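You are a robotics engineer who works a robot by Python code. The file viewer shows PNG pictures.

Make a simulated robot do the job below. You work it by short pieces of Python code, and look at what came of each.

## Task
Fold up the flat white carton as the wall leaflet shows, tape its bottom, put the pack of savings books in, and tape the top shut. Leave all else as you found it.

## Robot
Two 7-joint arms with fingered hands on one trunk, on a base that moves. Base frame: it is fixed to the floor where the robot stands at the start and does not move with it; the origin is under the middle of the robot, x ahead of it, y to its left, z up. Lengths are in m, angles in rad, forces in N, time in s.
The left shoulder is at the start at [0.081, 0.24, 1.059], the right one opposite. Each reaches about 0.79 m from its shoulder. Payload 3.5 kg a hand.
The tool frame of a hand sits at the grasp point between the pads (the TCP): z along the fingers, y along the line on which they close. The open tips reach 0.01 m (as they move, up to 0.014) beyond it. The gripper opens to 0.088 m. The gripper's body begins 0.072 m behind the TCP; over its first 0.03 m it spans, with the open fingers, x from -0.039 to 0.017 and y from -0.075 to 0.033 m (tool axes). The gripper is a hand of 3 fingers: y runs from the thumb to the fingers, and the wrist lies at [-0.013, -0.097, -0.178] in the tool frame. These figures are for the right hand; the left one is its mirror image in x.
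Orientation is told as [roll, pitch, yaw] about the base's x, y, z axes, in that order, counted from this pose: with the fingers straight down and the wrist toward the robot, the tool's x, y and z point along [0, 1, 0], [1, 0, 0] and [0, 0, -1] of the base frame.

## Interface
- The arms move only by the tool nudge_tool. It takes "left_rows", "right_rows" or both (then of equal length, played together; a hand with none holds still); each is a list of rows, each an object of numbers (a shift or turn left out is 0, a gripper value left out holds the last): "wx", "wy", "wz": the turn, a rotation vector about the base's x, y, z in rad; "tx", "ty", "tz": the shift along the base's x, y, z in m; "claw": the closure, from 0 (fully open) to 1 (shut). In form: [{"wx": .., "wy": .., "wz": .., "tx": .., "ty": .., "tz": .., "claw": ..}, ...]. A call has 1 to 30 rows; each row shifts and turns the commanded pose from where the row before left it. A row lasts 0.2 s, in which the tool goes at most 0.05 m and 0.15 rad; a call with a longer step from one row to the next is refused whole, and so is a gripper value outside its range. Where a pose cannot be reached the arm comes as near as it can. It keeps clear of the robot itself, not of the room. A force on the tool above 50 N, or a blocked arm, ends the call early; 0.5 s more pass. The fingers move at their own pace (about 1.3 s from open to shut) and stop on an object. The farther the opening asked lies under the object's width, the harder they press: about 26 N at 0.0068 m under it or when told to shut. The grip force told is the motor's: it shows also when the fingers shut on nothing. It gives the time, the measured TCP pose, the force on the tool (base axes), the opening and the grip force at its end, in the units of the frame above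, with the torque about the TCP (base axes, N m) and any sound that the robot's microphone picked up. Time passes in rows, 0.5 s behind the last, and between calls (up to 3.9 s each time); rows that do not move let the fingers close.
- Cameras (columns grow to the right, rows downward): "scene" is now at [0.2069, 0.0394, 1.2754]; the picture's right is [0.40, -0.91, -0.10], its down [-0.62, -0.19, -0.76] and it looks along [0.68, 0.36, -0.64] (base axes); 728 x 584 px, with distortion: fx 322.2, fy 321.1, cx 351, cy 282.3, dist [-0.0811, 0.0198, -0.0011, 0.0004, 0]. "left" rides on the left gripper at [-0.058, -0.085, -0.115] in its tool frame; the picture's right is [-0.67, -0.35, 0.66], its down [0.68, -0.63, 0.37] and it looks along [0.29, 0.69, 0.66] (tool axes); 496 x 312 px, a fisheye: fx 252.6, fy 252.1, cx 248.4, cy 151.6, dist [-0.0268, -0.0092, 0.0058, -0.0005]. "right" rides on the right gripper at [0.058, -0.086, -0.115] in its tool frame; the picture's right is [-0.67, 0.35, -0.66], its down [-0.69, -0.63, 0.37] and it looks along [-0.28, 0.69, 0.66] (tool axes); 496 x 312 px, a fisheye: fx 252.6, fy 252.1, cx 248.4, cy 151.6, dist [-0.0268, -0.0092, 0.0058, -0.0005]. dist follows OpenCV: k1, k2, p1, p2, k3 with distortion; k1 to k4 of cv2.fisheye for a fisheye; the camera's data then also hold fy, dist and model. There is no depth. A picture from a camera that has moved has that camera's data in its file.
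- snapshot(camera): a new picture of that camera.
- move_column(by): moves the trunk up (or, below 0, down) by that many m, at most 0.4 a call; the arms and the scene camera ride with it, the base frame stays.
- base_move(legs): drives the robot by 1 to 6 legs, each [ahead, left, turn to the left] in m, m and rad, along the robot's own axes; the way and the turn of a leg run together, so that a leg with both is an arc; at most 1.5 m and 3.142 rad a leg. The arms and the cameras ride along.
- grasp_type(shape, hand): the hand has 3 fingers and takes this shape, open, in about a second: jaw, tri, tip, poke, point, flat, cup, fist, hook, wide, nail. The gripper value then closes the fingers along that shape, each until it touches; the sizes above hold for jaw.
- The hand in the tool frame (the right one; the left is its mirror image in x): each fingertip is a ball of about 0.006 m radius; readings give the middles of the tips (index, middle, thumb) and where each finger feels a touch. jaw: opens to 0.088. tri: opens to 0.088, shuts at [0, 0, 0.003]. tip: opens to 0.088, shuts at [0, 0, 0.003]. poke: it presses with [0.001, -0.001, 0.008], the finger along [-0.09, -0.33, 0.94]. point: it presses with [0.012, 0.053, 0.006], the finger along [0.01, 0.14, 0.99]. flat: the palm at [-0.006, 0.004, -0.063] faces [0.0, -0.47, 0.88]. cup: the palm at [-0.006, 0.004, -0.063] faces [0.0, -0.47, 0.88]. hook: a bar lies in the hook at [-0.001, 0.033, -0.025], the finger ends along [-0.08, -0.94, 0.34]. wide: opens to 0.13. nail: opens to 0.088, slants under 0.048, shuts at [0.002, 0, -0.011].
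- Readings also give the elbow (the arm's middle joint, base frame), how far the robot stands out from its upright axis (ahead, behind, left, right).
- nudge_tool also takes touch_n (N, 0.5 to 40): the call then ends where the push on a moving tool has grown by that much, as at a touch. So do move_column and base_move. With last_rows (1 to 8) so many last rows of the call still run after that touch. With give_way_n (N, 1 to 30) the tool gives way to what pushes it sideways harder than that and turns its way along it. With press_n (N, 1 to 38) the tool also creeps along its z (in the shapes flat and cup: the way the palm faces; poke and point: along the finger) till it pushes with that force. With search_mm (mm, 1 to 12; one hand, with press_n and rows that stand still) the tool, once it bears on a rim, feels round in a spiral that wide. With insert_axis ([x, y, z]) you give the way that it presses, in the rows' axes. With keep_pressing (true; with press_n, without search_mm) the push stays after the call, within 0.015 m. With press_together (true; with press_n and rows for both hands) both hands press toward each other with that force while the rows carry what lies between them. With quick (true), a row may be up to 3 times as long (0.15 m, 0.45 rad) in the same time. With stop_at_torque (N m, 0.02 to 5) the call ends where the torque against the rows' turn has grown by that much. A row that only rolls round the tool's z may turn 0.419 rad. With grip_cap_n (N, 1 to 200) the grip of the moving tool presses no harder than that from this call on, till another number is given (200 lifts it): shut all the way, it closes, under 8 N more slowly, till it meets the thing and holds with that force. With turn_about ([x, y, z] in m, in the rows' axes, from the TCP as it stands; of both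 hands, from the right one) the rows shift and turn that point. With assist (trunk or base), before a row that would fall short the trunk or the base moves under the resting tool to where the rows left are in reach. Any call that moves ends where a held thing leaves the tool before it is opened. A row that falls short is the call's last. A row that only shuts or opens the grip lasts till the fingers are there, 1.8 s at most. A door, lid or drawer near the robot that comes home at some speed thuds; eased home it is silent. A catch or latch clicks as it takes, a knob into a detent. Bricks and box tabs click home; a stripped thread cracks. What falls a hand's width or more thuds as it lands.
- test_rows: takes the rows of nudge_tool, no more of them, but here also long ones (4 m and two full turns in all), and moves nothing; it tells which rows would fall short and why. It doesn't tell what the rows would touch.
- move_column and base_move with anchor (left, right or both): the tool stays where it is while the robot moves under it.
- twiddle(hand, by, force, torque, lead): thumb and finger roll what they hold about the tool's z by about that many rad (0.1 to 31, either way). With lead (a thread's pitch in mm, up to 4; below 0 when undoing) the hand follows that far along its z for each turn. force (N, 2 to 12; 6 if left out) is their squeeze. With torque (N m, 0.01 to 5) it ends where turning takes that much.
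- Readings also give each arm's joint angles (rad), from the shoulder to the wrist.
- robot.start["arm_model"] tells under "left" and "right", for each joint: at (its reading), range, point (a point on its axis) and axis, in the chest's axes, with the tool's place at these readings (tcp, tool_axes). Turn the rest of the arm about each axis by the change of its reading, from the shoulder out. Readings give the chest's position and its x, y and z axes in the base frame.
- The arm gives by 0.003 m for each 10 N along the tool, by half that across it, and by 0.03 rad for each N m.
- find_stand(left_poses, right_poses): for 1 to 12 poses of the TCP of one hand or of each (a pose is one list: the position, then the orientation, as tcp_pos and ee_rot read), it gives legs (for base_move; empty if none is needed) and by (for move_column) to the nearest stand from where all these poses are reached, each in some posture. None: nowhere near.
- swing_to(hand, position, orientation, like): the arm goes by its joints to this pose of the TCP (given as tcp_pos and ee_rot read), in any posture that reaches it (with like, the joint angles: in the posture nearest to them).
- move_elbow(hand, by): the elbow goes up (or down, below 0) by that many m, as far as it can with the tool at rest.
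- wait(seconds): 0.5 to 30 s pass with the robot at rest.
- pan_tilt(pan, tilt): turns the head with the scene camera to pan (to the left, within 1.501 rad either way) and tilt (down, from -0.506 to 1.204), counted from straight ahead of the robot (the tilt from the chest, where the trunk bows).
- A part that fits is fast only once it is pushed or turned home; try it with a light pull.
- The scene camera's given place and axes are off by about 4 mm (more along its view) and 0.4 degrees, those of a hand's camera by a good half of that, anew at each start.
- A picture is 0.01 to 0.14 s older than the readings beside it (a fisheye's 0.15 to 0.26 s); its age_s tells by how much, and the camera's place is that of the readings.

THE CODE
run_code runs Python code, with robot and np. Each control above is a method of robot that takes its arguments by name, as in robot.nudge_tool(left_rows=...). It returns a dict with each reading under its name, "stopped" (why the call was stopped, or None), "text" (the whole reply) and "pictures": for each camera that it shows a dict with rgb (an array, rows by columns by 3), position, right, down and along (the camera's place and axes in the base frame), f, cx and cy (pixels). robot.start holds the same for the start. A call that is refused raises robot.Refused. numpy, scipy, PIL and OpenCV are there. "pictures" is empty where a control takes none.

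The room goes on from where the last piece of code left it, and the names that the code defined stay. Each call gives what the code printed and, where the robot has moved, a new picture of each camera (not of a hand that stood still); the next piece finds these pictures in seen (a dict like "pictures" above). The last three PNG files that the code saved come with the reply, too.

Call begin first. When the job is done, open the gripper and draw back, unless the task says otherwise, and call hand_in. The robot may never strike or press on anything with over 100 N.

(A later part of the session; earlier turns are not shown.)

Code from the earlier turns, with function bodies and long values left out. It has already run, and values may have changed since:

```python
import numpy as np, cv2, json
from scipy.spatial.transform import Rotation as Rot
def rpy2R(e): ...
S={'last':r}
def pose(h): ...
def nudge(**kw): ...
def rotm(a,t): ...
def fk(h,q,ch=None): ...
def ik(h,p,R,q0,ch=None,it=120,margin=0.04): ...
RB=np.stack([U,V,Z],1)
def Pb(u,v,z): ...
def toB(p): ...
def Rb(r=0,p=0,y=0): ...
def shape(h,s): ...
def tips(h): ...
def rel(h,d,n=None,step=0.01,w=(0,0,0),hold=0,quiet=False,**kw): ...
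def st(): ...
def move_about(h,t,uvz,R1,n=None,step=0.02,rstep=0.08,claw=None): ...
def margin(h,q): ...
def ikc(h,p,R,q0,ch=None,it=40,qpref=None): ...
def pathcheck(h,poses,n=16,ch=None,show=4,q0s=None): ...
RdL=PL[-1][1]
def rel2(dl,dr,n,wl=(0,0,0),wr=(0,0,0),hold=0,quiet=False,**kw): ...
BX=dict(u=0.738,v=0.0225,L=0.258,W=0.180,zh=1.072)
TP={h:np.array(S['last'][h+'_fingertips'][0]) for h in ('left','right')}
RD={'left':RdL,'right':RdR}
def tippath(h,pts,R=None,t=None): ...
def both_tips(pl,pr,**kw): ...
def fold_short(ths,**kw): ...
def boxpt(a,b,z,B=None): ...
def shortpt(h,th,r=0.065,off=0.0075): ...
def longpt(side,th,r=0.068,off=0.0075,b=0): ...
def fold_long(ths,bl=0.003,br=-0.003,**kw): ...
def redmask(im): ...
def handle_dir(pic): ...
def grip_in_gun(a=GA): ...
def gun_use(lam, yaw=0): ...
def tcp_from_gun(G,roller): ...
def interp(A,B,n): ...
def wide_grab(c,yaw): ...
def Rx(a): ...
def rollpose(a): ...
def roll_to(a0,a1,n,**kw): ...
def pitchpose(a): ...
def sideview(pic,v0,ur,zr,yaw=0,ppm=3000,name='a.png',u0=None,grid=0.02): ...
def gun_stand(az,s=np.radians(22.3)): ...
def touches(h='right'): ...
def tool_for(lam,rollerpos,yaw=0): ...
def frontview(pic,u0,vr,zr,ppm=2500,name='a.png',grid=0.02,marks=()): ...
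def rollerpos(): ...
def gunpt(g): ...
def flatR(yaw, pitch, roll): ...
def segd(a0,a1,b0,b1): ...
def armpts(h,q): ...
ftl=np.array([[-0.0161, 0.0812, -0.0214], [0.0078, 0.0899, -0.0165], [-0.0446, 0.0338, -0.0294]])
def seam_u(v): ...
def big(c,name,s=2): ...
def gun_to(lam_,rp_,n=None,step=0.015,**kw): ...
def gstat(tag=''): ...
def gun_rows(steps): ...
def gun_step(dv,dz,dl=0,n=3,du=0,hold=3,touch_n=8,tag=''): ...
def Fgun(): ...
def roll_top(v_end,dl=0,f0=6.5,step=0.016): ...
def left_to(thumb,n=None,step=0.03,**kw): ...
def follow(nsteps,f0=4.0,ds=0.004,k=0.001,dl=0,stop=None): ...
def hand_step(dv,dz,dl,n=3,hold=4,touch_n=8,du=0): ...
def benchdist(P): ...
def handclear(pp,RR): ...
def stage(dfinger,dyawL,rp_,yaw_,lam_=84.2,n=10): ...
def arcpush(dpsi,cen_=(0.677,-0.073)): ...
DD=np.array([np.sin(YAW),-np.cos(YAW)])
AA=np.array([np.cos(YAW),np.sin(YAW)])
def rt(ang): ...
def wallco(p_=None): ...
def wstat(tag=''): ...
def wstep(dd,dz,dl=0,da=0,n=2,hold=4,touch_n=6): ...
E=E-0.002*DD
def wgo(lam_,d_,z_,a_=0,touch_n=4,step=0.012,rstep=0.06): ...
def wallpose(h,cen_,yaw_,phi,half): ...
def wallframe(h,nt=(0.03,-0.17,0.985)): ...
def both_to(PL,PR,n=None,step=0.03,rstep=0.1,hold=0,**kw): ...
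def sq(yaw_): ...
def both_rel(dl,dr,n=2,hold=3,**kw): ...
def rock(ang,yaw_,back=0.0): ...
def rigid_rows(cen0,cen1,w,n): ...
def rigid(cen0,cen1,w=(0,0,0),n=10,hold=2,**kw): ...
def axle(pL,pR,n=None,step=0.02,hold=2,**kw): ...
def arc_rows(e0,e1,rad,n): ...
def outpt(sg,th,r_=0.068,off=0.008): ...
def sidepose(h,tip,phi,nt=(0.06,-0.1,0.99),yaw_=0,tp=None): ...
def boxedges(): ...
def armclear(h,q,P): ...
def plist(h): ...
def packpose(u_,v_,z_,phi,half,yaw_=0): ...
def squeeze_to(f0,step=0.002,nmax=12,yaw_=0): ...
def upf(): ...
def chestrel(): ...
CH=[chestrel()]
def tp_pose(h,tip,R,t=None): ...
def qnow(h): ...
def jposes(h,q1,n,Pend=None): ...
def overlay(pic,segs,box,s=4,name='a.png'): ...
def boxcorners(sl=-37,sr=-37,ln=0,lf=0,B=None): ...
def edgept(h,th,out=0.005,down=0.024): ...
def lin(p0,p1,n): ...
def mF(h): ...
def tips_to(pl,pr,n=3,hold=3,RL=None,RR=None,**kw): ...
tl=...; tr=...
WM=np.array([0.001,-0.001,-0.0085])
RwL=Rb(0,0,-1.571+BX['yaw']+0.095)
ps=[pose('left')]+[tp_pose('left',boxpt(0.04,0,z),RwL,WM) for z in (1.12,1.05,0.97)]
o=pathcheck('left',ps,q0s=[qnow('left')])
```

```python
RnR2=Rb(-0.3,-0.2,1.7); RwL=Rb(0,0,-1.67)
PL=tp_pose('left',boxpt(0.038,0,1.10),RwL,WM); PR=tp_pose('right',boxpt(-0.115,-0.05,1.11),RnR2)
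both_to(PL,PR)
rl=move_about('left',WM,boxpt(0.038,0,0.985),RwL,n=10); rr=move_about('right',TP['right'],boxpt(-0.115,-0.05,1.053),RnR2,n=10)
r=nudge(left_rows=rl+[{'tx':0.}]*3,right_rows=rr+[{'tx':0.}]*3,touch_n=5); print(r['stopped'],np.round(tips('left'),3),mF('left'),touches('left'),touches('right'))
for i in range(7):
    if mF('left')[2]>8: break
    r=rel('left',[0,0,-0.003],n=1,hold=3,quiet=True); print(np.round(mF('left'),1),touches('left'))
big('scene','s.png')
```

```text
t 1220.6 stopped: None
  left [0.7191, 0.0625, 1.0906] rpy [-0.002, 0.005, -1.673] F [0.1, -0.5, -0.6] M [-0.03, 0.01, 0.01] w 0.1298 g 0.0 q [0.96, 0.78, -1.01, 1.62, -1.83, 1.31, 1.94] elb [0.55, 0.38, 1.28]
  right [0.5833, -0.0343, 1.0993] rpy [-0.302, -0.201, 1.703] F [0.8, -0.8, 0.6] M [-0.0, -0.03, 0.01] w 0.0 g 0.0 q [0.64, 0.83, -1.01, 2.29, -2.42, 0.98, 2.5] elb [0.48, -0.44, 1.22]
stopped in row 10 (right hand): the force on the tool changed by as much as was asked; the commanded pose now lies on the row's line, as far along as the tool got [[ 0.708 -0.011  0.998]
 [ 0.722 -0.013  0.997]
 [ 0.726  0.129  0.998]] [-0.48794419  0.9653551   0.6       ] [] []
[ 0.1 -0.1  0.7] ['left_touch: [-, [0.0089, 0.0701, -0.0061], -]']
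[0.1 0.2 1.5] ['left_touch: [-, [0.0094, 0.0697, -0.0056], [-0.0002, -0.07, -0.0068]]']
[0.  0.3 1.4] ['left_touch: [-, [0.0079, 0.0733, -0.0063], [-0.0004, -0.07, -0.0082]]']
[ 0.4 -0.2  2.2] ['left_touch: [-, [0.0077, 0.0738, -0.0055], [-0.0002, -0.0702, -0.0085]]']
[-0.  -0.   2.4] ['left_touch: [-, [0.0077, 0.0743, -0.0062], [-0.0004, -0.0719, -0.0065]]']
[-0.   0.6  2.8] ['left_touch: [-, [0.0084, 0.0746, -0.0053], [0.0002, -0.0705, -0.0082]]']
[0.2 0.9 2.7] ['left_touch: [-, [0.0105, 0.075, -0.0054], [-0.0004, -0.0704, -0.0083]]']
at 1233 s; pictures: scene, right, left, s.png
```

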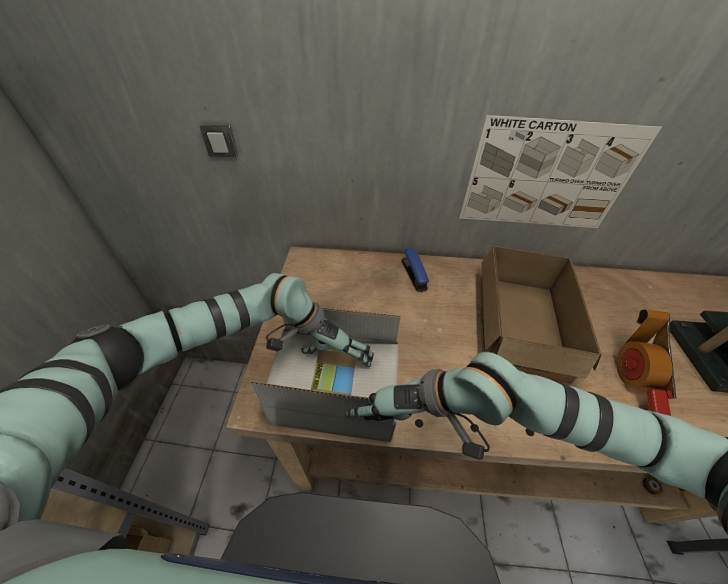

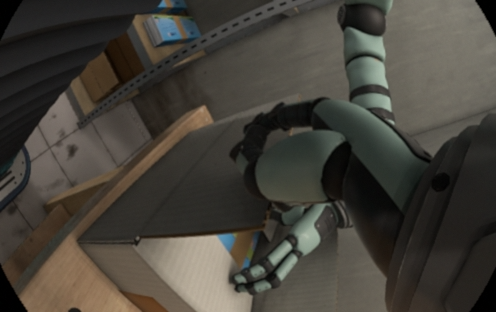

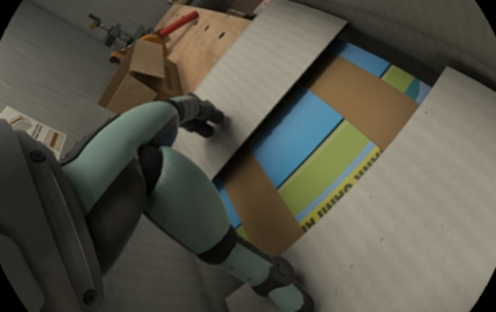

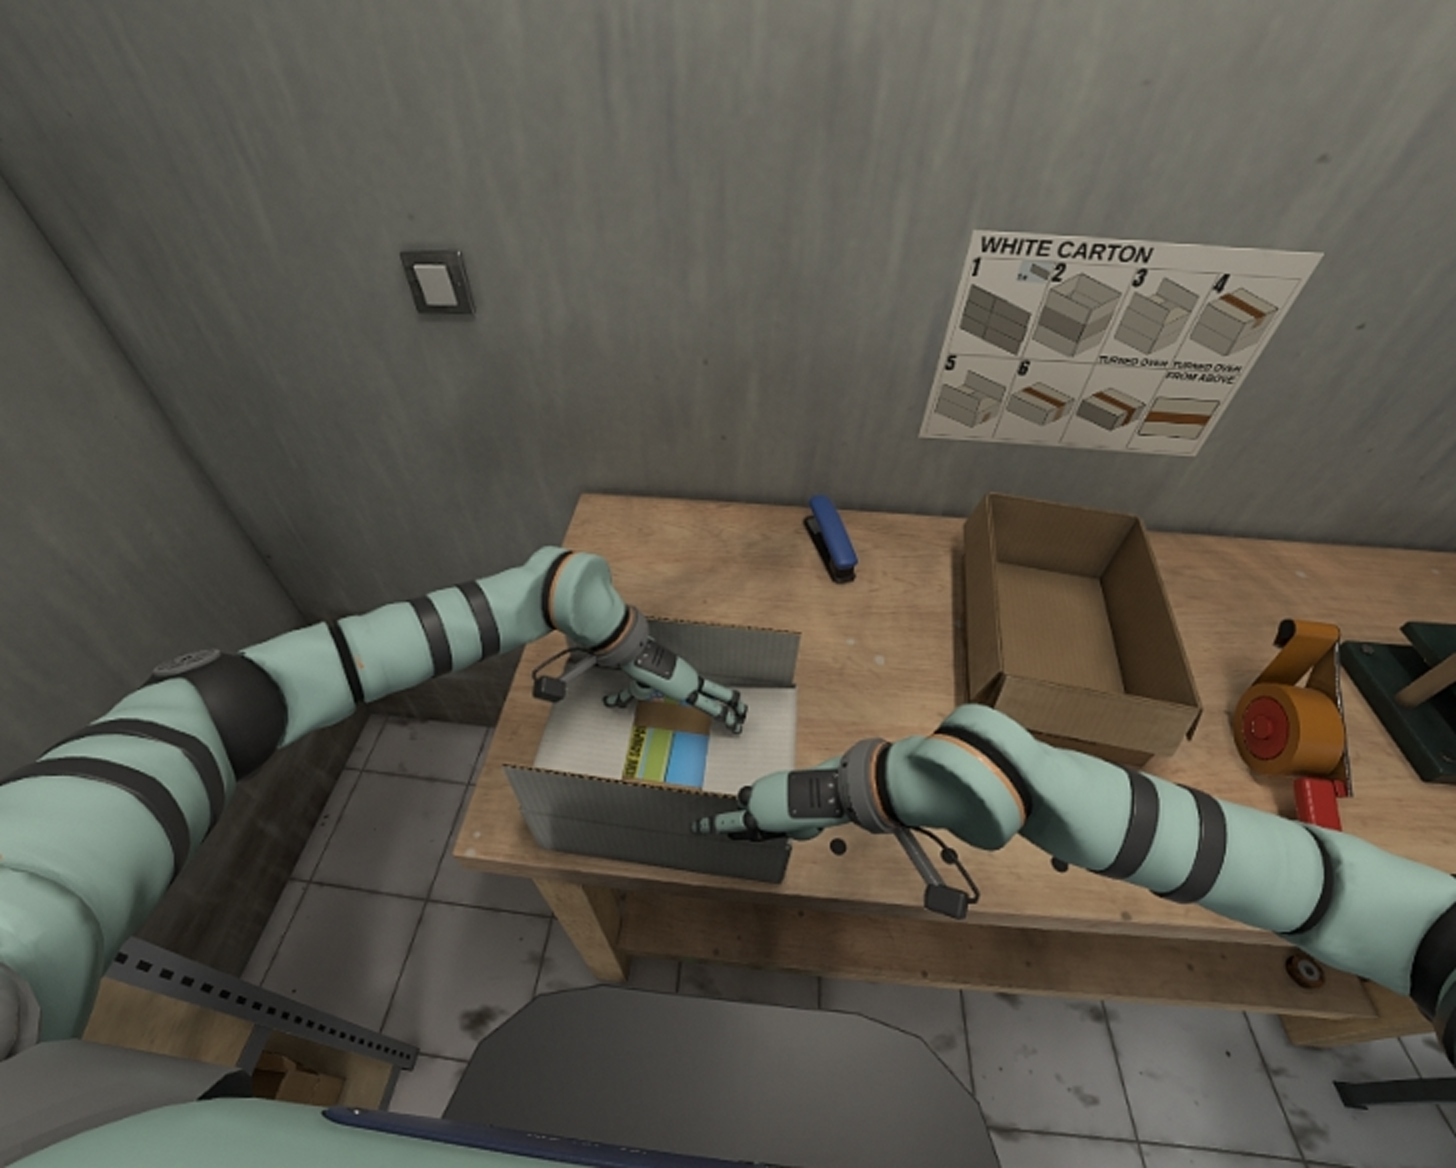

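```python
print(np.round(tips('right'),4),mF('right'))
RnR2=Rb(-0.35,0.08,1.8)
r=nudge(right_rows=move_about('right',TP['right'],boxpt(-0.112,-0.05,1.066),RnR2,n=5)+[{'tx':0.}]*2,touch_n=4); st()
r=nudge(right_rows=move_about('right',TP['right'],boxpt(-0.108,-0.05,1.056),RnR2,n=3)+[{'tx':0.}]*2,touch_n=4); st()
for i in range(5):
    if mF('left')[2]>8: break
    r=rel('left',[0,0,-0.003],n=1,hold=3,quiet=True); print(np.round(mF('left'),1),touches('left'))
def fold1(h,side,ths,R,b,r_=0.074,**kw):
    o=nudge(**{h+'_rows':tippath(h,[longpt(side,t,r=r_,b=b) for t in ths],R)+[{'tx':0.}]*2},**kw); print(ths[-1],np.round(mF(h),1),end=''); st(); return o
r=fold1('right','near',[-4,0,4,8,12],RnR2,-0.05,touch_n=9)
big('right','r.png')
```

```text
[[ 0.5683  0.0161  1.0575]
 [ 0.5825 -0.0509  1.0958]
 [ 0.5636 -0.0155  1.0711]] [-0.05562604 -0.04365482  0.27      ]
 L [ 0.7082 -0.0082  0.9801] [-0.   0.8  2.8]  R [0.5705 0.0141 1.0637] [0.  0.3 0.3] None ['left_touch: [-, [0.01, 0.0752, -0.0059], [-0.0003, -0.0717, -0.0074]]']
 L [ 0.7081 -0.0083  0.9803] [ 0.9 -0.4  3.1]  R [0.5752 0.0163 1.0552] [ 0.5 -0.1 -0.4] None ['left_touch: [-, [0.0094, 0.0749, -0.006], [-0.0005, -0.0724, -0.0082]]']
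[0.2 0.4 3.6] ['left_touch: [-, [0.0093, 0.0752, -0.0056], [0.0007, -0.0715, -0.0083]]']
[ 0.2 -0.2  4.2] ['left_touch: [-, [0.0114, 0.0751, -0.0062], [-0.0008, -0.0722, -0.0079]]']
[-0.1  0.3  7.2] ['left_touch: [-, [0.0095, 0.0759, -0.0063], [0.0003, -0.0718, -0.0084]]']
[-0.5  1.1 12.4] ['left_touch: [-, [0.0097, 0.0761, -0.0061], [0.0006, -0.0728, -0.008]]']
12 [-4.1 -0.1 -0.1] L [ 0.7083 -0.0096  0.9745] [-0.9  0.3 12.5]  R [0.5979 0.0129 1.054 ] [-4.4  0.4  0.2] None ['left_touch: [-, [0.0092, 0.075, -0.0058], [0.0004, -0.0722, -0.0076]]', 'right_touch: [[0.0104, 0.0527, 0.0025], -, -]']
at 1242 s; pictures: scene, right, left, r.png
```

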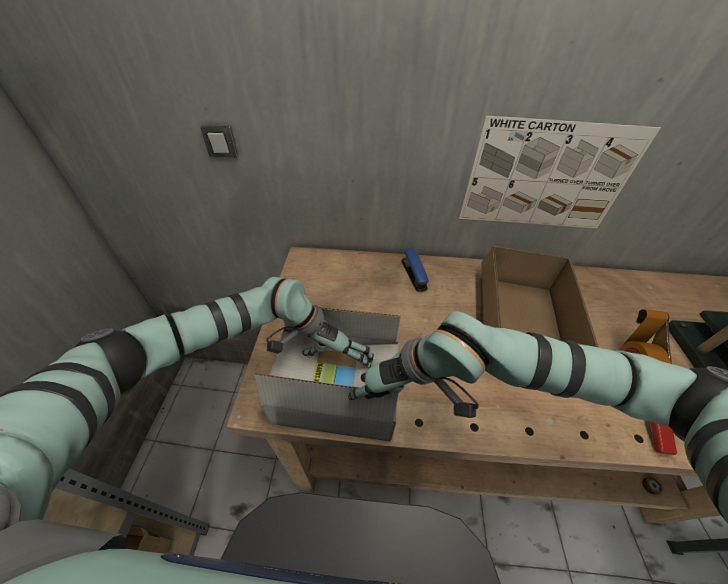

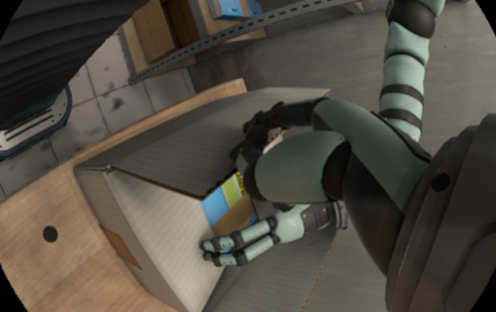

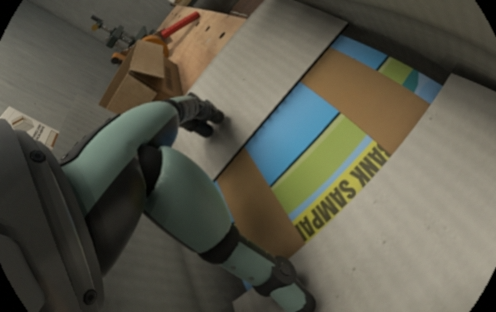

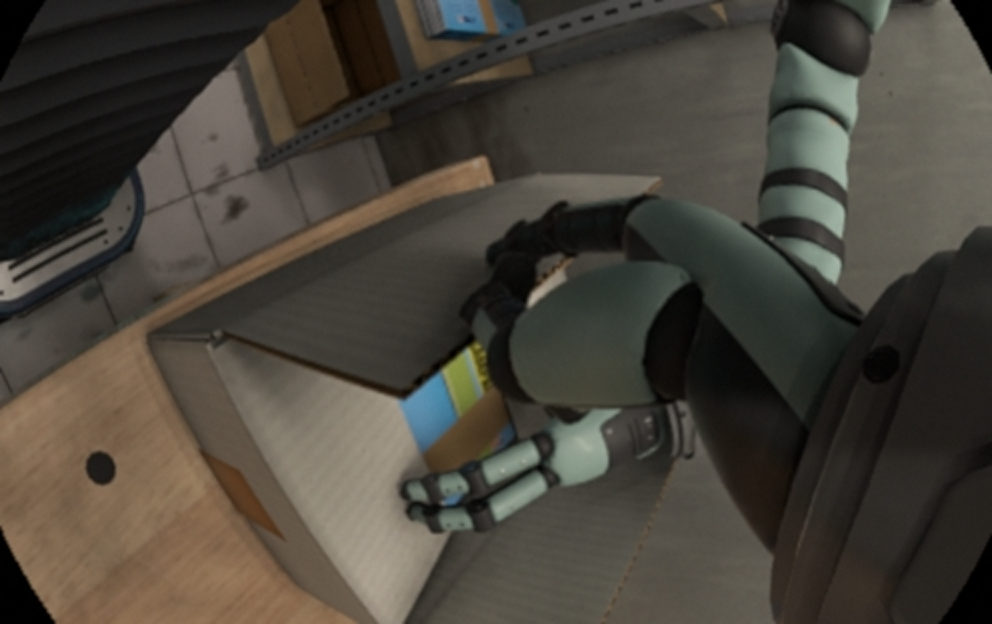

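```python
r=fold1('right','near',[18,24,30,36,42],RnR2,-0.05,touch_n=7)
if not r['stopped']: r=fold1('right','near',[48,54,60,66],RnR2,-0.05,r_=0.072,touch_n=7)
if not r['stopped']: r=fold1('right','near',[72,78,84],RnR2,-0.05,r_=0.069,touch_n=7)
if not r['stopped']:
    for t in (87,89,91):
        r=fold1('right','near',[t],RnR2,-0.05,r_=0.068,touch_n=7)
        if mF('right')[2]>7: break
big('scene','s.png')
```

```text
42 [-5.6 -0.   1.4] L [ 0.7083 -0.0098  0.9745] [ 0.6 -1.6 11.9]  R [0.6379 0.0139 1.0428] [-5.4  0.3  2.1] None ['left_touch: [-, [0.0098, 0.0755, -0.0056], [0.0007, -0.0714, -0.0087]]', 'right_touch: [[0.008, 0.0552, 0.0046], -, -]']
66 [-2.5  2.3  4.1] L [ 0.7089 -0.0096  0.9746] [ 0.8 -1.  10.6]  R [0.6561 0.0125 1.0164] [-2.   1.6  4.7] None ['left_touch: [-, [0.0103, 0.0741, -0.0059], [0.0, -0.0728, -0.0076]]', 'right_touch: [[0.0119, 0.054, 0.0037], -, -]']
84 [-1.3  1.9  4.3] L [ 0.7085 -0.0099  0.9744] [-0.3 -0.5 12.1]  R [0.6616 0.01   0.9942] [-0.7  1.3  4.7] None ['left_touch: [-, [0.0101, 0.0743, -0.0064], [-0.0005, -0.0721, -0.0082]]', 'right_touch: [[0.0149, 0.0549, 0.0049], -, -]']
87 [0.1 0.4 4. ] L [ 0.7086 -0.01    0.975 ] [-0.8  1.4 13.7]  R [0.6652 0.0067 0.9929] [ 1.1 -1.   3.9] None ['left_touch: [-, [0.0102, 0.0738, -0.0056], [-0.0003, -0.0719, -0.0083]]', 'right_touch: [[0.0155, 0.0537, 0.0062], -, -]']
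89 [ 1.1 -2.4  5.8] L [ 0.7086 -0.0105  0.9731] [-0.2  0.2 12.2]  R [0.6611 0.0108 0.9911] [ 1.  -1.7  5.9] None ['left_touch: [-, [0.0102, 0.0746, -0.0067], [-0.0011, -0.0719, -0.0082]]', 'right_touch: [[0.0146, 0.0575, 0.0049], -, -]']
91 [ 0.9 -4.8 11.2] L [ 0.7096 -0.0104  0.9763] [-1.2 -1.6  5.4]  R [0.6603 0.0165 0.9901] [ 0.8 -0.4  2.6] stopped in row 3 (right hand): the force on the tool changed by as much as was asked; the commanded pose now lies on the row's line, as far along as the tool got ['left_touch: [-, [0.0104, 0.0713, -0.0032], [-0.0018, -0.0717, -0.0072]]', 'right_touch: [[0.016, 0.0581, 0.0038], -, -]']
at 1252 s; pictures: scene, right, s.png
```

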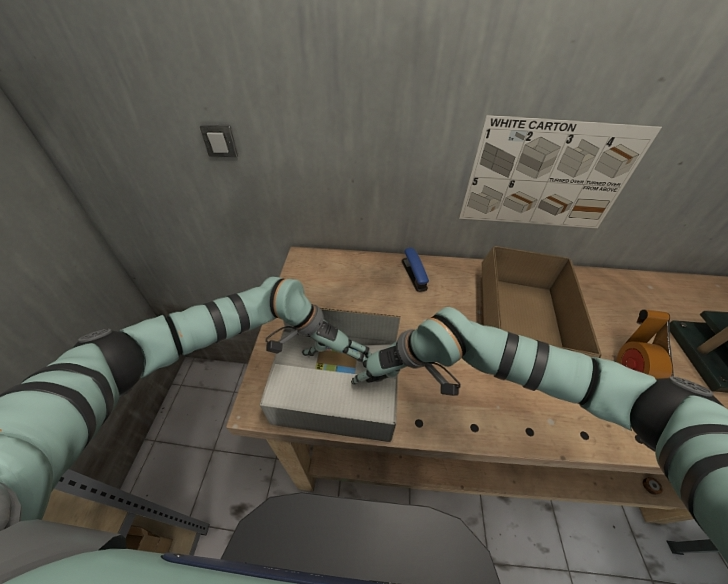

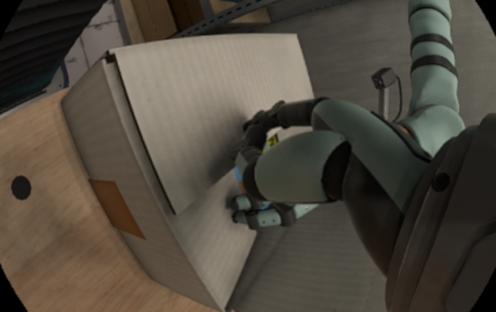

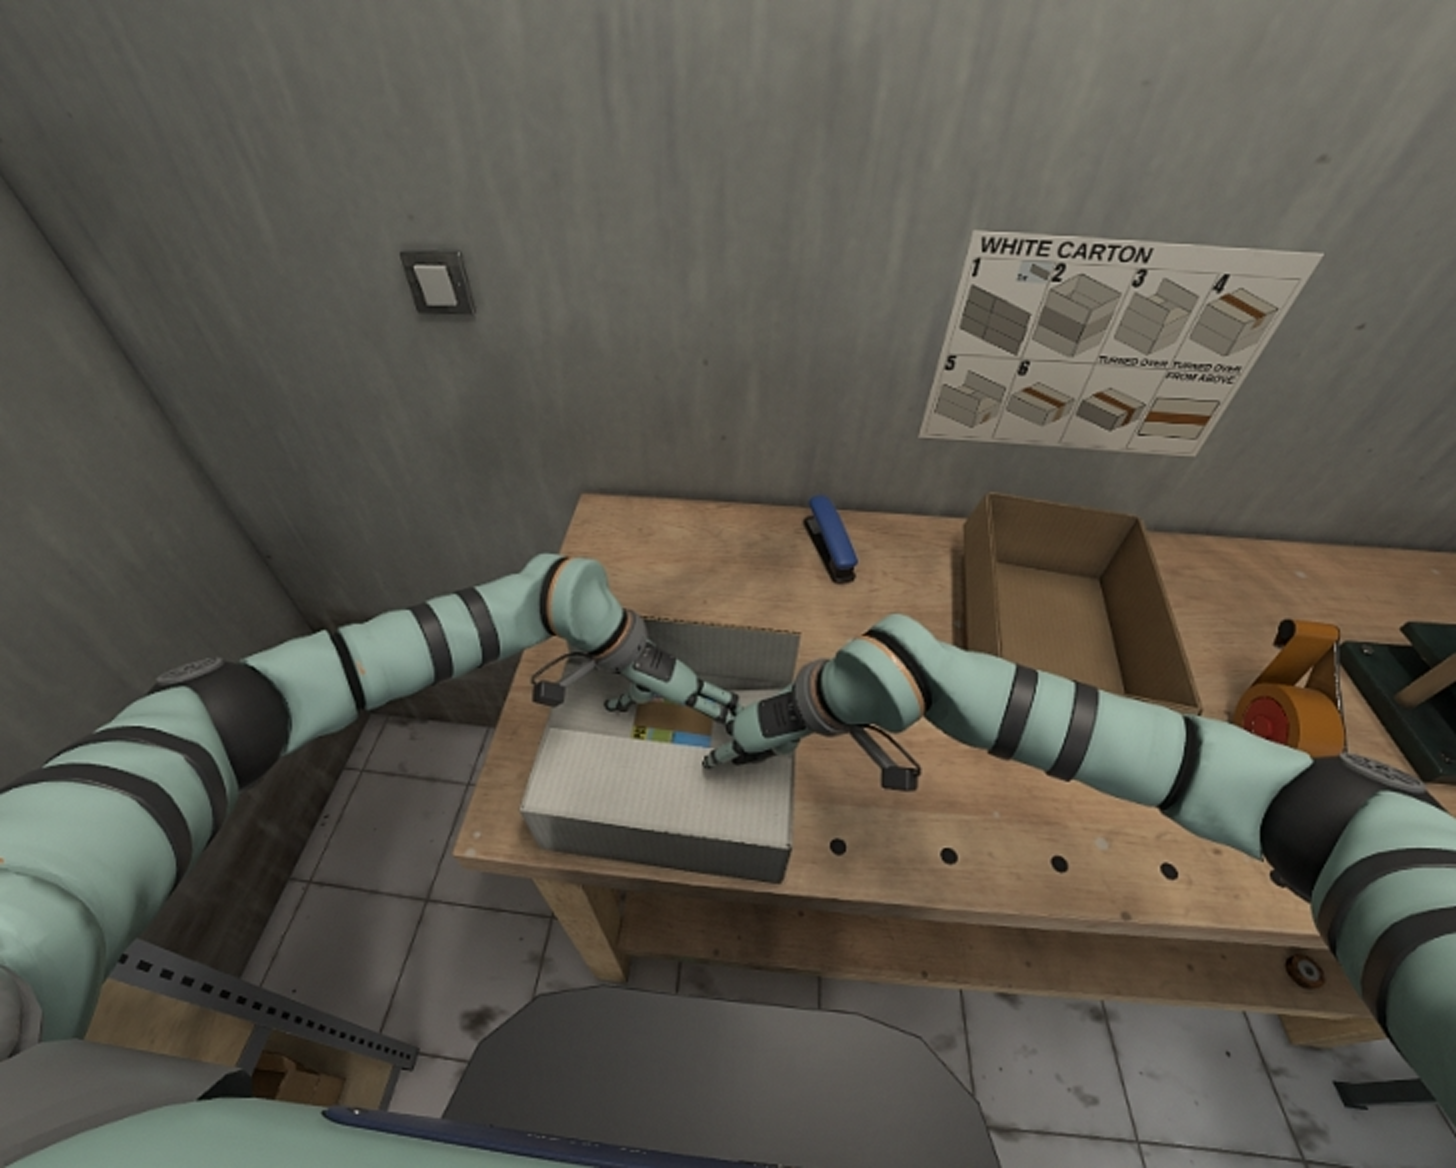

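```python
r=rel('left',[0.0,0.003,0.03],n=4,quiet=True); print(mF('left'),mF('right'))
r=nudge(left_rows=move_about('left',WM,boxpt(0.03,0.05,1.14),RdL,n=6)); 
shape('left','point'); print(S['last']['left_fingertips'])
r=nudge(right_rows=tippath('right',[longpt('near',t,r=0.068,b=-0.045) for t in (84,76,68,60,52)],RnR2)+[{'tx':0.}]*2); st()
r=nudge(right_rows=tippath('right',[longpt('near',50,r=0.045,b=-0.04,off=0.012)]+[longpt('near',t,r=0.045,b=-0.04) for t in (55,62,70,78,84,88)],RnR2)+[{'tx':0.}]*3,touch_n=11); st(); print(mF('right'))
ps=[pose('left')]+[tp_pose('left',boxpt(0.115,0.03,z),RdL) for z in (1.13,1.056)]+[tp_pose('left',longpt('far',t,r=0.074,b=0.03),RdL) for t in (0,30,60,90)]
o=pathcheck('left',ps,q0s=[qnow('left')])
```

```text
[ 0.27038905  0.57174274 -0.3       ] [-2.10038045  0.9583329   3.9       ]
[[-0.0107, 0.0537, -0.0013], [0.008, -0.0068, -0.046], [-0.0149, 0.0368, -0.0201]]
 L [0.7046 0.0559 1.1318] [-0.5  0.7 -0.2]  R [0.64   0.0146 1.0275] [-0.7 -0.4  0.3] None []
 L [0.7043 0.0557 1.1319] [-0.4 -0.6  0. ]  R [0.6379 0.0249 0.9923] [-1.4 -0.5  4.3] None ['right_touch: [[0.0156, 0.0577, 0.0029], -, -]']
[-1.58132783 -1.1691032   4.2       ]
left 7 / 7 m 0.78 [0.98, 0.96, -0.99, 1.73, -1.74, 1.27, 2.02] -> [0.8, 0.88, -1.13, 1.49, -1.66, 1.05, 1.75] elb [0.53 0.41 1.32] [0.51 0.41 1.26]
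at 1262 s; pictures: scene, right, left
```

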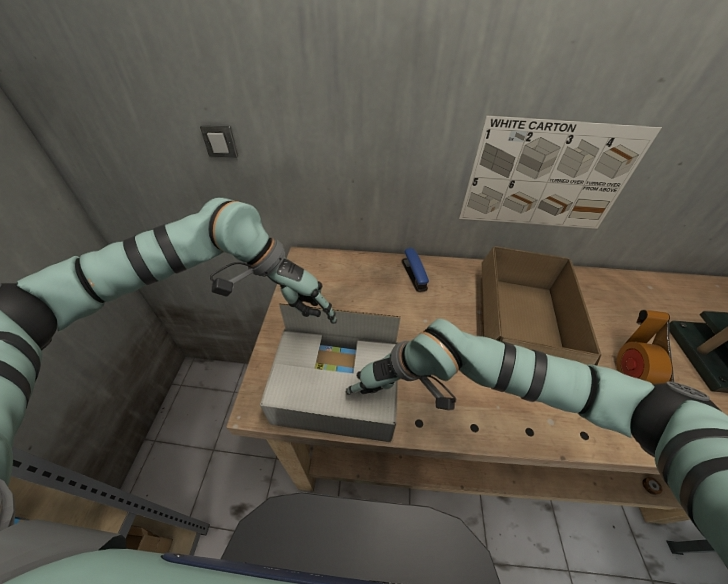

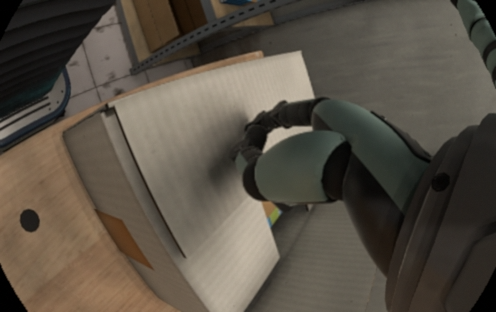

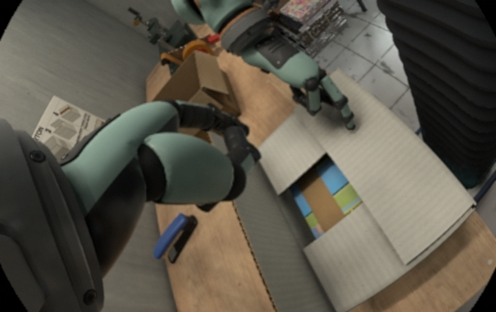

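```python
for i in range(4):
    if mF('right')[2]>8: break
    rel('right',[0,0,-0.0015],n=1,hold=3,quiet=True); print(mF('right'))
RfL2=Rb(-0.25,0.1,-1.571)
r=nudge(left_rows=move_about('left',TP['left'],boxpt(0.115,0.02,1.125),RfL2,n=6))
r=nudge(left_rows=move_about('left',TP['left'],boxpt(0.113,0.02,1.056),RfL2,n=7)+[{'tx':0.}]*2,touch_n=4); st()
if not r['stopped']: r=fold1('left','far',[-6,-2,2,6,10,14],RfL2,0.02,touch_n=9)
if not r['stopped']: r=fold1('left','far',[19,24,30,36,42],RfL2,0.02,touch_n=6)
if not r['stopped']: r=fold1('left','far',[48,54,60,66],RfL2,0.02,r_=0.072,touch_n=6)
if not r['stopped']: r=fold1('left','far',[72,78,84],RfL2,0.02,r_=0.069,touch_n=6)
if not r['stopped']:
    for t in (87,89,90.5):
        r=fold1('left','far',[t],RfL2,0.02,r_=0.068)
        if mF('left')[2]>7: break
big('scene','s.png')
```

```text
[-1.25093888  0.15083738  4.7       ]
[-1.4287349  -0.32127339  6.57      ]
[-1.78777451 -1.04348565  9.76      ]
 L [0.7952 0.0792 1.0551] [-1.  -0.6  0.3]  R [0.6376 0.025  0.9895] [-2.2  1.2 10.3] None ['right_touch: [[0.0141, 0.0577, 0.0037], -, -]']
14 [4.6 0.1 0.1] L [0.7669 0.0787 1.0538] [ 5.3 -0.5 -0.2]  R [0.638  0.0234 0.9893] [-1.3  1.   9.9] None ['left_touch: [[-0.0145, 0.0568, 0.0049], -, -]', 'right_touch: [[0.0157, 0.0577, 0.0044], -, -]']
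42 [ 5.5 -0.1  1.9] L [0.7282 0.0806 1.0437] [ 5.1 -0.2  2.2]  R [0.6383 0.0239 0.9913] [-1.3  0.5 10.4] None ['left_touch: [[-0.0167, 0.058, 0.0039], -, -]', 'right_touch: [[0.015, 0.0575, 0.004], -, -]']
66 [ 1.8 -1.   4.2] L [0.7089 0.0829 1.0179] [ 0.9 -0.6  3.9]  R [0.6382 0.0237 0.9916] [-0.8 -0.  10.6] None ['left_touch: [[-0.0149, 0.0569, 0.0038], -, -]', 'right_touch: [[0.0155, 0.0567, 0.004], -, -]']
84 [-1.7 -1.2  5. ] L [0.7065 0.0821 0.9958] [-0.9 -0.7  4.8]  R [0.6383 0.0237 0.9918] [-0.2 -0.7 10.8] None ['left_touch: [[-0.0094, 0.0571, 0.0042], -, -]', 'right_touch: [[0.0151, 0.0571, 0.0046], -, -]']
87 [-1.8 -0.5  4.4] L [0.7059 0.0833 0.9931] [-1.9 -0.4  4.6]  R [0.6383 0.0239 0.9915] [0.7 0.1 9.4] None ['left_touch: [[-0.0089, 0.0568, 0.0045], -, -]', 'right_touch: [[0.0153, 0.0574, 0.0042], -, -]']
89 [-1.4  0.1  4.9] L [0.7059 0.083  0.9904] [-0.6 -0.6  4.8]  R [0.6383 0.0238 0.9915] [0.2 0.3 9.4] None ['left_touch: [[-0.0089, 0.0575, 0.0043], -, -]', 'right_touch: [[0.015, 0.0566, 0.0041], -, -]']
90.5 [-1.  -0.2  6.6] L [0.7056 0.0835 0.9898] [-1.1 -0.6  7.2]  R [0.6385 0.0243 0.9902] [ 0.9 -0.4  9.8] None ['left_touch: [[-0.0091, 0.0579, 0.0043], -, -]', 'right_touch: [[0.0157, 0.0568, 0.0037], -, -]']
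at 1281 s; pictures: scene, right, left, s.png
```

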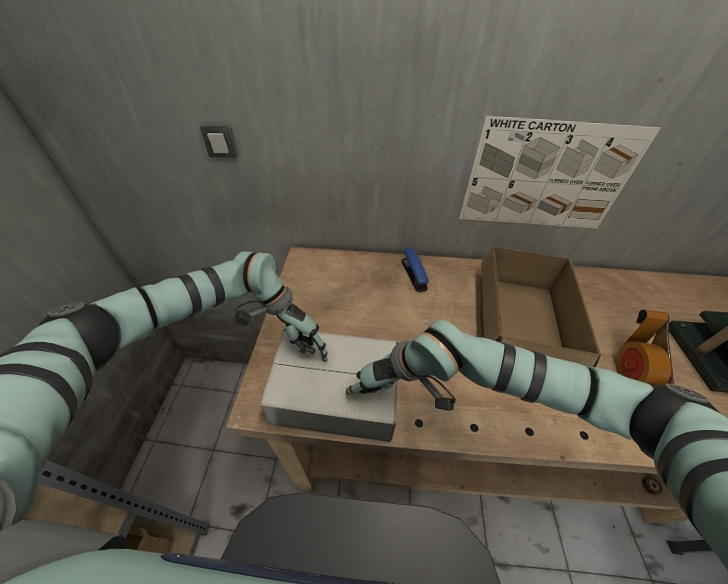

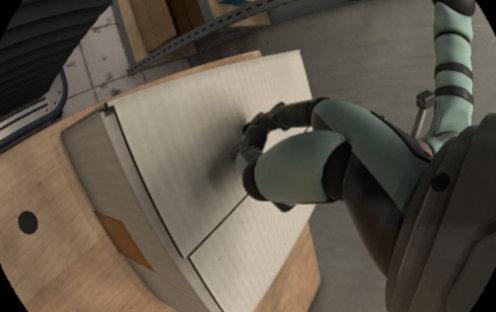

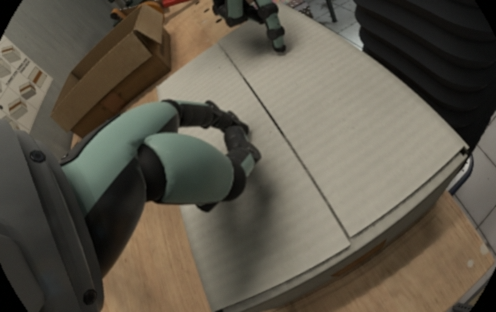

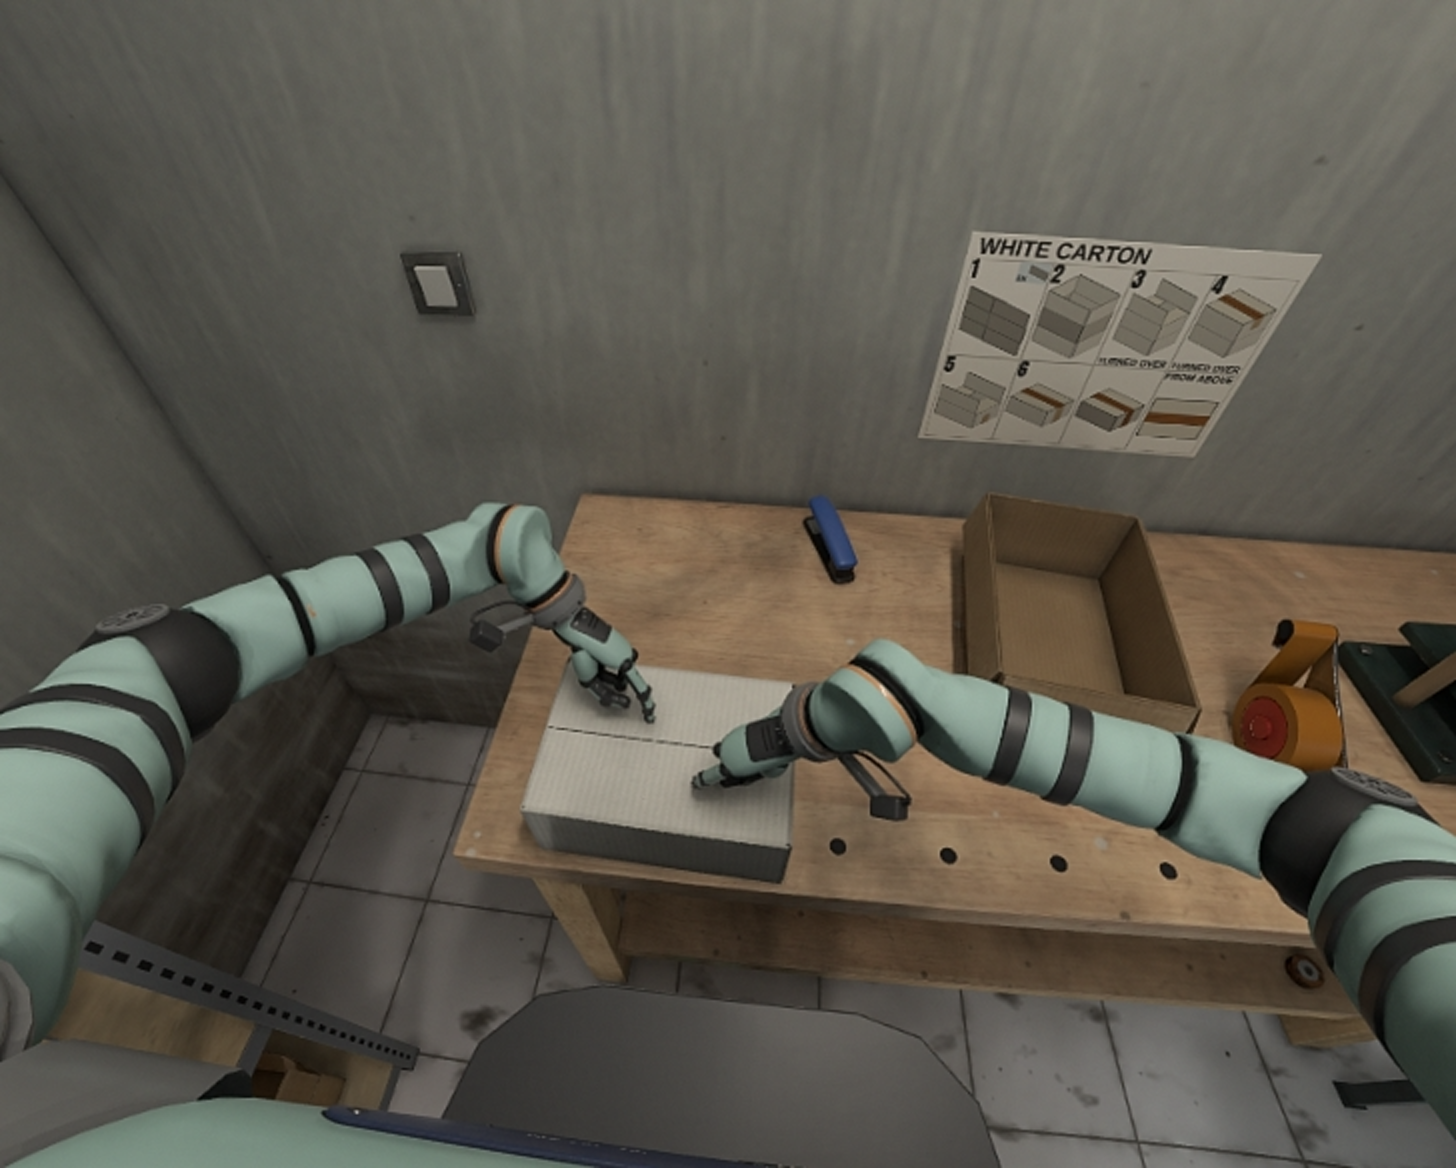

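```python
def chest_at(u,v,hd,zc):
    zs=[c[0][2] for c in CH]; x=np.interp(zc,zs,[c[0][0] for c in CH]); bow=np.interp(zc,zs,[-c[1][2,0] for c in CH])
    Rz=RB@rotm([0,0,1],hd); return (Pb(u,v,0)+Rz@np.array([x,0,zc]),Rz@rotm([0,1,0],bow))
def mkbox(psi,Eu,Ev):
    return dict(u=Eu-0.131*np.sin(psi),v=Ev+0.131*np.cos(psi),L=0.262,W=0.18,zh=0.982,yaw=psi)
TOP=0.983
def tape_path(B):
    pts=[(25,0.12,1.12),(10,0.19,1.02),(5,0.189,TOP-0.061),(5,0.136,TOP-0.051),(14,0.137,TOP-0.005),(32,0.12,TOP+0.006),(34,0.05,TOP+0.006),(38,-0.03,TOP+0.006),(45,-0.12,TOP+0.006),(60,-0.15,TOP+0.015),(80,-0.155,TOP+0.015),(100,-0.15,TOP+0.01),(117,-0.145,TOP+0.0),(112,-0.14,TOP-0.05),(112,-0.2,TOP-0.05)]
    return [tool_for(l,boxpt(0,b,z,B),B['yaw']) for l,b,z in pts]
def holdpose(B,dy=0):
    R_=RB@rotm([0,0,1],B['yaw']+dy)@rpy2R([-0.27,-0.37,-0.145]); return (Pb(*boxpt(-0.028,-0.088,TOP+0.005,B))-R_@ftl[2],R_)
def segd(a,b,c,d):
    s=np.linspace(0,1,9); A=a+(b-a)*s[:,None]; C=c+(d-c)*s[:,None]; return np.linalg.norm(A[:,None]-C[None],axis=2).min()
def caps(h,q,ch):
    p_,R_,P_,_=fk(h,q,ch); el,wr=toB(P_[3]),toB(P_[5]); palm=toB(p_+R_@np.array([0,-0.02,-0.085])); cam=toB(p_+R_@np.array([0.058 if h=='right' else -0.058,-0.086,-0.115]))
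    return [(toB(P_[1]),el,0.06),(el,wr,0.05),(wr,palm,0.042),(cam,cam,0.025)]
def armarm(ql,qr,ch): return min(segd(a,b,c,d)-r1-r2 for a,b,r1 in caps('left',ql,ch) for c,d,r2 in caps('right',qr,ch))
def armbench(h,q,ch): return min(min(benchdist(a+(b-a)*s) for s in np.linspace(0,1,7))-r_ for a,b,r_ in caps(h,q,ch))
def armtrunk(h,q,ch,u,v): return min(min(np.hypot(*((a+(b-a)*s)[:2]-[u,v])) for s in np.linspace(0,1,7))-r_ for a,b,r_ in caps(h,q,ch)[1:])
import time
t0=time.time()
B_=mkbox(-0.535,0.60,-0.09); ch=chest_at(0.13,-0.04,0,1.27)
o=pathcheck('right',tape_path(B_),n=12,ch=ch)
for k,m,qs in o[:3]: print([round(armbench('right',q,ch),3) for q in qs]); print([round(armtrunk('right',q,ch,0.13,-0.04),2) for q in qs])
print(time.time()-t0)
print(E,DD,AA)
```

```text
right 1 / 15 m 0.40 [2.23, 0.31, -2.05, 1.49, 0.88, -0.88, -2.6] -> [2.23, 0.31, -2.05, 1.49, 0.88, -0.88, -2.6] elb [ 0.42 -0.2   1.45] [ 0.42 -0.2   1.45]
right 1 / 15 m 0.37 [1.15, -0.03, -0.55, 1.47, 0.38, -1.47, 2.43] -> [1.15, -0.03, -0.55, 1.47, 0.38, -1.47, 2.43] elb [ 0.43 -0.2   1.15] [ 0.43 -0.2   1.15]
right 1 / 15 m 0.11 [2.18, 0.34, -1.99, 1.49, -2.75, 0.93, -0.01] -> [2.18, 0.34, -1.99, 1.49, -2.75, 0.93, -0.01] elb [ 0.43 -0.21  1.44] [ 0.43 -0.21  1.44]
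[np.float64(0.36)]
[np.float64(0.28)]
[np.float64(0.246)]
[np.float64(0.29)]
[np.float64(0.36)]
[np.float64(0.3)]
0.73734450340271
[ 0.67751968 -0.08577946] [-0.50984104 -0.86026863] [ 0.86026863 -0.50984104]
at 1281 s; pictures: none, as the robot has not moved
```

```python
def dens(ps,st_=0.05,rs=0.2):
    out=[ps[0]];idx=[0]
    for a,b in zip(ps[:-1],ps[1:]):
        n=max(1,int(np.ceil(max(np.linalg.norm(a[0]-b[0])/st_,np.linalg.norm(Rot.from_matrix(b[1]@a[1].T).as_rotvec())/rs))))
        out+=interp(a,b,n); idx.append(len(out)-1)
    return out,idx
def track(h,ps,q,ch):
    qs=[]
    q,e=ik(h,*ps[0],q,ch)
    if e>2e-3: return qs
    for k in range(3): q,e=ikc(h,*ps[0],q,ch)
    for p_,R_ in ps:
        q2,e=ikc(h,p_,R_,q,ch)
        if e>2e-3 or np.abs(q2-q).max()>0.8: break
        q=q2; qs.append(q)
    return qs
seeds=[[1.15,-0.03,-0.55,1.47,0.38,-1.47,2.43],[1.6,0.4,-1.5,1.4,0.9,-0.9,2.8],[2.23,0.31,-2.05,1.49,0.88,-0.88,-2.6],[1.6,0.4,-1.6,1.4,-2.3,0.9,-0.3],[1.0,0.4,-1.0,1.5,-2.3,1.1,-0.5]]
t0=time.time(); res=[]
for psi in (-0.535,-0.8):
  for hd in (0,-0.3):
    for (u,v) in ((0.13,-0.04),(0.13,0.08),(0.2,0.08),(0.2,0.18)):
      for zc in (1.17,1.27):
        B_=mkbox(psi,0.60,-0.09); ch=chest_at(u,v,hd,zc); ps,idx=dens(tape_path(B_)); best=(0,0,None)
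        for sd in seeds[:1]+seeds[3:4]:
            qs=track('right',ps,sd,ch); k=sum(i<len(qs) for i in idx); m=min([margin('right',q) for q in qs]) if qs else 0
            if (k,m)>best[:2]: best=(k,m,qs)
        k,m,qs=best
        print(psi,hd,u,v,zc,k,'m%.2f'%m, (np.round(qs[0],1).tolist(),np.round(qs[-1],1).tolist(),'bench %.3f'%min(armbench('right',q,ch) for q in qs[::2]),'trunk %.2f'%min(armtrunk('right',q,ch,u,v) for q in qs[::2])) if qs else '')
print(time.time()-t0)
```

```text
-0.535 0 0.13 -0.04 1.17 8 m0.04 ([1.4, -0.0, -0.4, 1.5, 0.6, -1.7, 2.5], [0.3, 0.2, -0.3, 2.5, 0.4, -1.3, 2.1], 'bench 0.125', 'trunk 0.24')
-0.535 0 0.13 -0.04 1.27 2 m0.07 ([2.1, 0.4, -1.9, 1.5, -2.8, 1.0, -0.1], [1.8, -0.3, -1.8, 0.3, -2.1, 0.8, -1.1], 'bench 0.307', 'trunk 0.27')
-0.535 0 0.13 0.08 1.17 8 m0.05 ([1.2, 0.1, -0.2, 1.8, 0.8, -1.9, 2.3], [0.3, 0.4, -0.0, 2.5, 0.8, -1.3, 2.0], 'bench 0.127', 'trunk 0.32')
-0.535 0 0.13 0.08 1.27 15 m0.26 ([0.9, 0.2, -0.4, 1.8, 0.6, -1.6, 2.2], [0.1, 0.4, -0.5, 0.7, -0.1, 2.0, 1.7], 'bench 0.050', 'trunk 0.27')
-0.535 0 0.2 0.08 1.17 7 m0.07 ([1.2, -0.0, -0.2, 2.1, 0.8, -2.2, 2.5], [0.5, 0.2, -0.3, 2.4, 0.5, -1.6, 2.2], 'bench 0.073', 'trunk 0.27')
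-0.535 0 0.2 0.08 1.27 15 m0.07 ([0.8, 0.1, -0.4, 2.1, 0.6, -1.8, 2.3], [-0.1, 0.4, -0.4, 1.0, -0.1, 2.0, 1.7], 'bench 0.050', 'trunk 0.26')
-0.535 0 0.2 0.18 1.17 6 m0.08 ([1.1, 0.2, -0.0, 2.2, 1.2, -2.3, 2.5], [0.5, 0.3, -0.1, 2.4, 0.8, -1.6, 2.1], 'bench 0.067', 'trunk 0.31')
-0.535 0 0.2 0.18 1.27 15 m0.16 ([0.7, 0.3, -0.2, 2.2, 0.8, -1.8, 2.2], [0.0, 0.5, -0.4, 0.7, -0.1, 2.2, 1.8], 'bench 0.050', 'trunk 0.29')
-0.535 -0.3 0.13 -0.04 1.17 1 m0.34 ([2.3, 0.1, -1.6, 1.1, -2.4, 0.8, -0.6], [2.3, -0.1, -1.6, 0.9, -2.2, 0.8, -0.8], 'bench 0.360', 'trunk 0.26')
-0.535 -0.3 0.13 -0.04 1.27 1 m0.21 ([2.1, 0.0, -1.7, 1.1, -2.6, 0.8, -0.3], [2.1, -0.2, -1.8, 0.8, -2.4, 0.7, -0.6], 'bench 0.360', 'trunk 0.25')
-0.535 -0.3 0.13 0.08 1.17 15 m0.15 ([1.5, 0.0, -0.5, 1.5, 0.8, -1.5, 2.3], [0.3, 0.5, -0.7, 1.3, 0.3, 1.5, 1.8], 'bench 0.050', 'trunk 0.26')
-0.535 -0.3 0.13 0.08 1.27 2 m0.06 ([1.2, 0.0, -0.6, 1.5, 0.6, -1.2, 2.3], [1.6, -0.3, -1.0, 0.4, 0.7, -0.8, 2.1], 'bench 0.249', 'trunk 0.22')
-0.535 -0.3 0.2 0.08 1.17 8 m0.06 ([1.4, 0.0, -0.5, 1.8, 0.8, -1.8, 2.5], [0.5, 0.4, -0.4, 2.5, 0.7, -1.2, 2.1], 'bench 0.127', 'trunk 0.28')
-0.535 -0.3 0.2 0.08 1.27 15 m0.18 ([1.1, 0.0, -0.6, 1.8, 0.6, -1.5, 2.4], [0.2, 0.3, -0.7, 0.7, -0.1, 2.0, 1.8], 'bench 0.050', 'trunk 0.24')
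-0.535 -0.3 0.2 0.18 1.17 15 m0.04 ([1.3, 0.2, -0.3, 1.9, 1.0, -1.9, 2.3], [0.2, -0.2, 0.9, 1.3, 2.8, -1.8, 0.8], 'bench 0.050', 'trunk 0.15')
-0.535 -0.3 0.2 0.18 1.27 13 m0.38 ([0.9, 0.2, -0.5, 1.9, 0.8, -1.5, 2.2], [0.3, 0.4, -0.8, 0.8, 0.1, 2.0, 1.8], 'bench 0.060', 'trunk 0.28')
-0.8 0 0.13 -0.04 1.17 1 m0.38 ([2.3, 0.4, -1.8, 1.3, -2.5, 1.2, -0.4], [2.2, 0.1, -1.8, 0.7, -2.2, 1.1, -0.8], 'bench 0.307', 'trunk 0.29')
-0.8 0 0.13 -0.04 1.27 1 m0.24 ([2.1, 0.3, -2.0, 1.3, -2.6, 1.1, -0.2], [1.9, -0.1, -1.9, 0.5, -2.2, 0.9, -0.7], 'bench 0.307', 'trunk 0.26')
-0.8 0 0.13 0.08 1.17 8 m0.10 ([1.3, 0.1, -0.2, 1.7, 0.5, -1.9, 2.4], [0.4, 0.2, -0.2, 2.4, 0.3, -1.5, 2.2], 'bench 0.126', 'trunk 0.28')
-0.8 0 0.13 0.08 1.27 15 m0.14 ([1.0, 0.1, -0.3, 1.6, 0.3, -1.6, 2.3], [-0.1, 0.2, -0.2, 0.9, -0.2, 1.9, 1.6], 'bench 0.082', 'trunk 0.22')
-0.8 0 0.2 0.08 1.17 7 m0.14 ([1.2, -0.1, -0.2, 1.9, 0.5, -2.2, 2.4], [0.5, 0.1, -0.4, 2.4, 0.2, -1.7, 2.3], 'bench 0.077', 'trunk 0.26')
-0.8 0 0.2 0.08 1.27 8 m0.04 ([0.9, 0.0, -0.4, 1.9, 0.3, -1.8, 2.4], [-0.2, 0.3, -0.3, 2.5, -0.0, -0.9, 2.2], 'bench 0.162', 'trunk 0.23')
-0.8 0 0.2 0.18 1.17 7 m0.05 ([1.1, 0.1, 0.0, 2.1, 0.7, -2.3, 2.3], [0.4, 0.2, -0.1, 2.5, 0.5, -1.6, 2.1], 'bench 0.067', 'trunk 0.29')
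-0.8 0 0.2 0.18 1.27 15 m0.06 ([0.8, 0.2, -0.2, 2.1, 0.5, -1.8, 2.2], [-0.2, 0.4, -0.2, 1.0, -0.1, 2.1, 1.7], 'bench 0.082', 'trunk 0.27')
-0.8 -0.3 0.13 -0.04 1.17 1 m0.19 ([1.8, -0.2, -0.6, 0.9, 0.5, -1.4, 2.6], [1.8, -0.2, -0.6, 0.9, 0.5, -1.4, 2.6], 'bench 0.298', 'trunk 0.27')
-0.8 -0.3 0.13 -0.04 1.27 1 m0.28 ([2.1, -0.1, -1.8, 0.8, -2.4, 0.9, -0.4], [2.1, -0.1, -1.8, 0.8, -2.4, 0.9, -0.4], 'bench 0.360', 'trunk 0.23')
-0.8 -0.3 0.13 0.08 1.17 1 m0.38 ([2.3, 0.4, -1.7, 1.3, -2.5, 1.0, -0.5], [2.2, 0.0, -1.7, 0.7, -2.2, 0.9, -0.9], 'bench 0.307', 'trunk 0.28')
-0.8 -0.3 0.13 0.08 1.27 1 m0.16 ([1.3, -0.0, -0.6, 1.3, 0.4, -1.3, 2.4], [1.6, -0.2, -0.7, 0.5, 0.4, -0.9, 2.3], 'bench 0.297', 'trunk 0.25')
-0.8 -0.3 0.2 0.08 1.17 8 m0.11 ([1.4, -0.1, -0.4, 1.6, 0.6, -1.9, 2.5], [0.5, 0.2, -0.5, 2.4, 0.3, -1.5, 2.3], 'bench 0.124', 'trunk 0.25')
-0.8 -0.3 0.2 0.08 1.27 2 m0.09 ([1.1, -0.1, -0.6, 1.6, 0.4, -1.6, 2.5], [1.5, -0.3, -0.9, 0.5, 0.5, -1.0, 2.5], 'bench 0.231', 'trunk 0.24')
-0.8 -0.3 0.2 0.18 1.17 8 m0.04 ([1.3, 0.1, -0.3, 1.8, 0.7, -1.9, 2.4], [0.3, 0.4, -0.1, 2.5, 0.7, -1.3, 2.0], 'bench 0.133', 'trunk 0.31')
-0.8 -0.3 0.2 0.18 1.27 15 m0.23 ([1.0, 0.1, -0.4, 1.8, 0.5, -1.6, 2.3], [0.1, 0.3, -0.5, 0.8, -0.1, 2.0, 1.7], 'bench 0.082', 'trunk 0.26')
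6.3572165966033936
at 1281 s; pictures: none, as the robot has not moved
```

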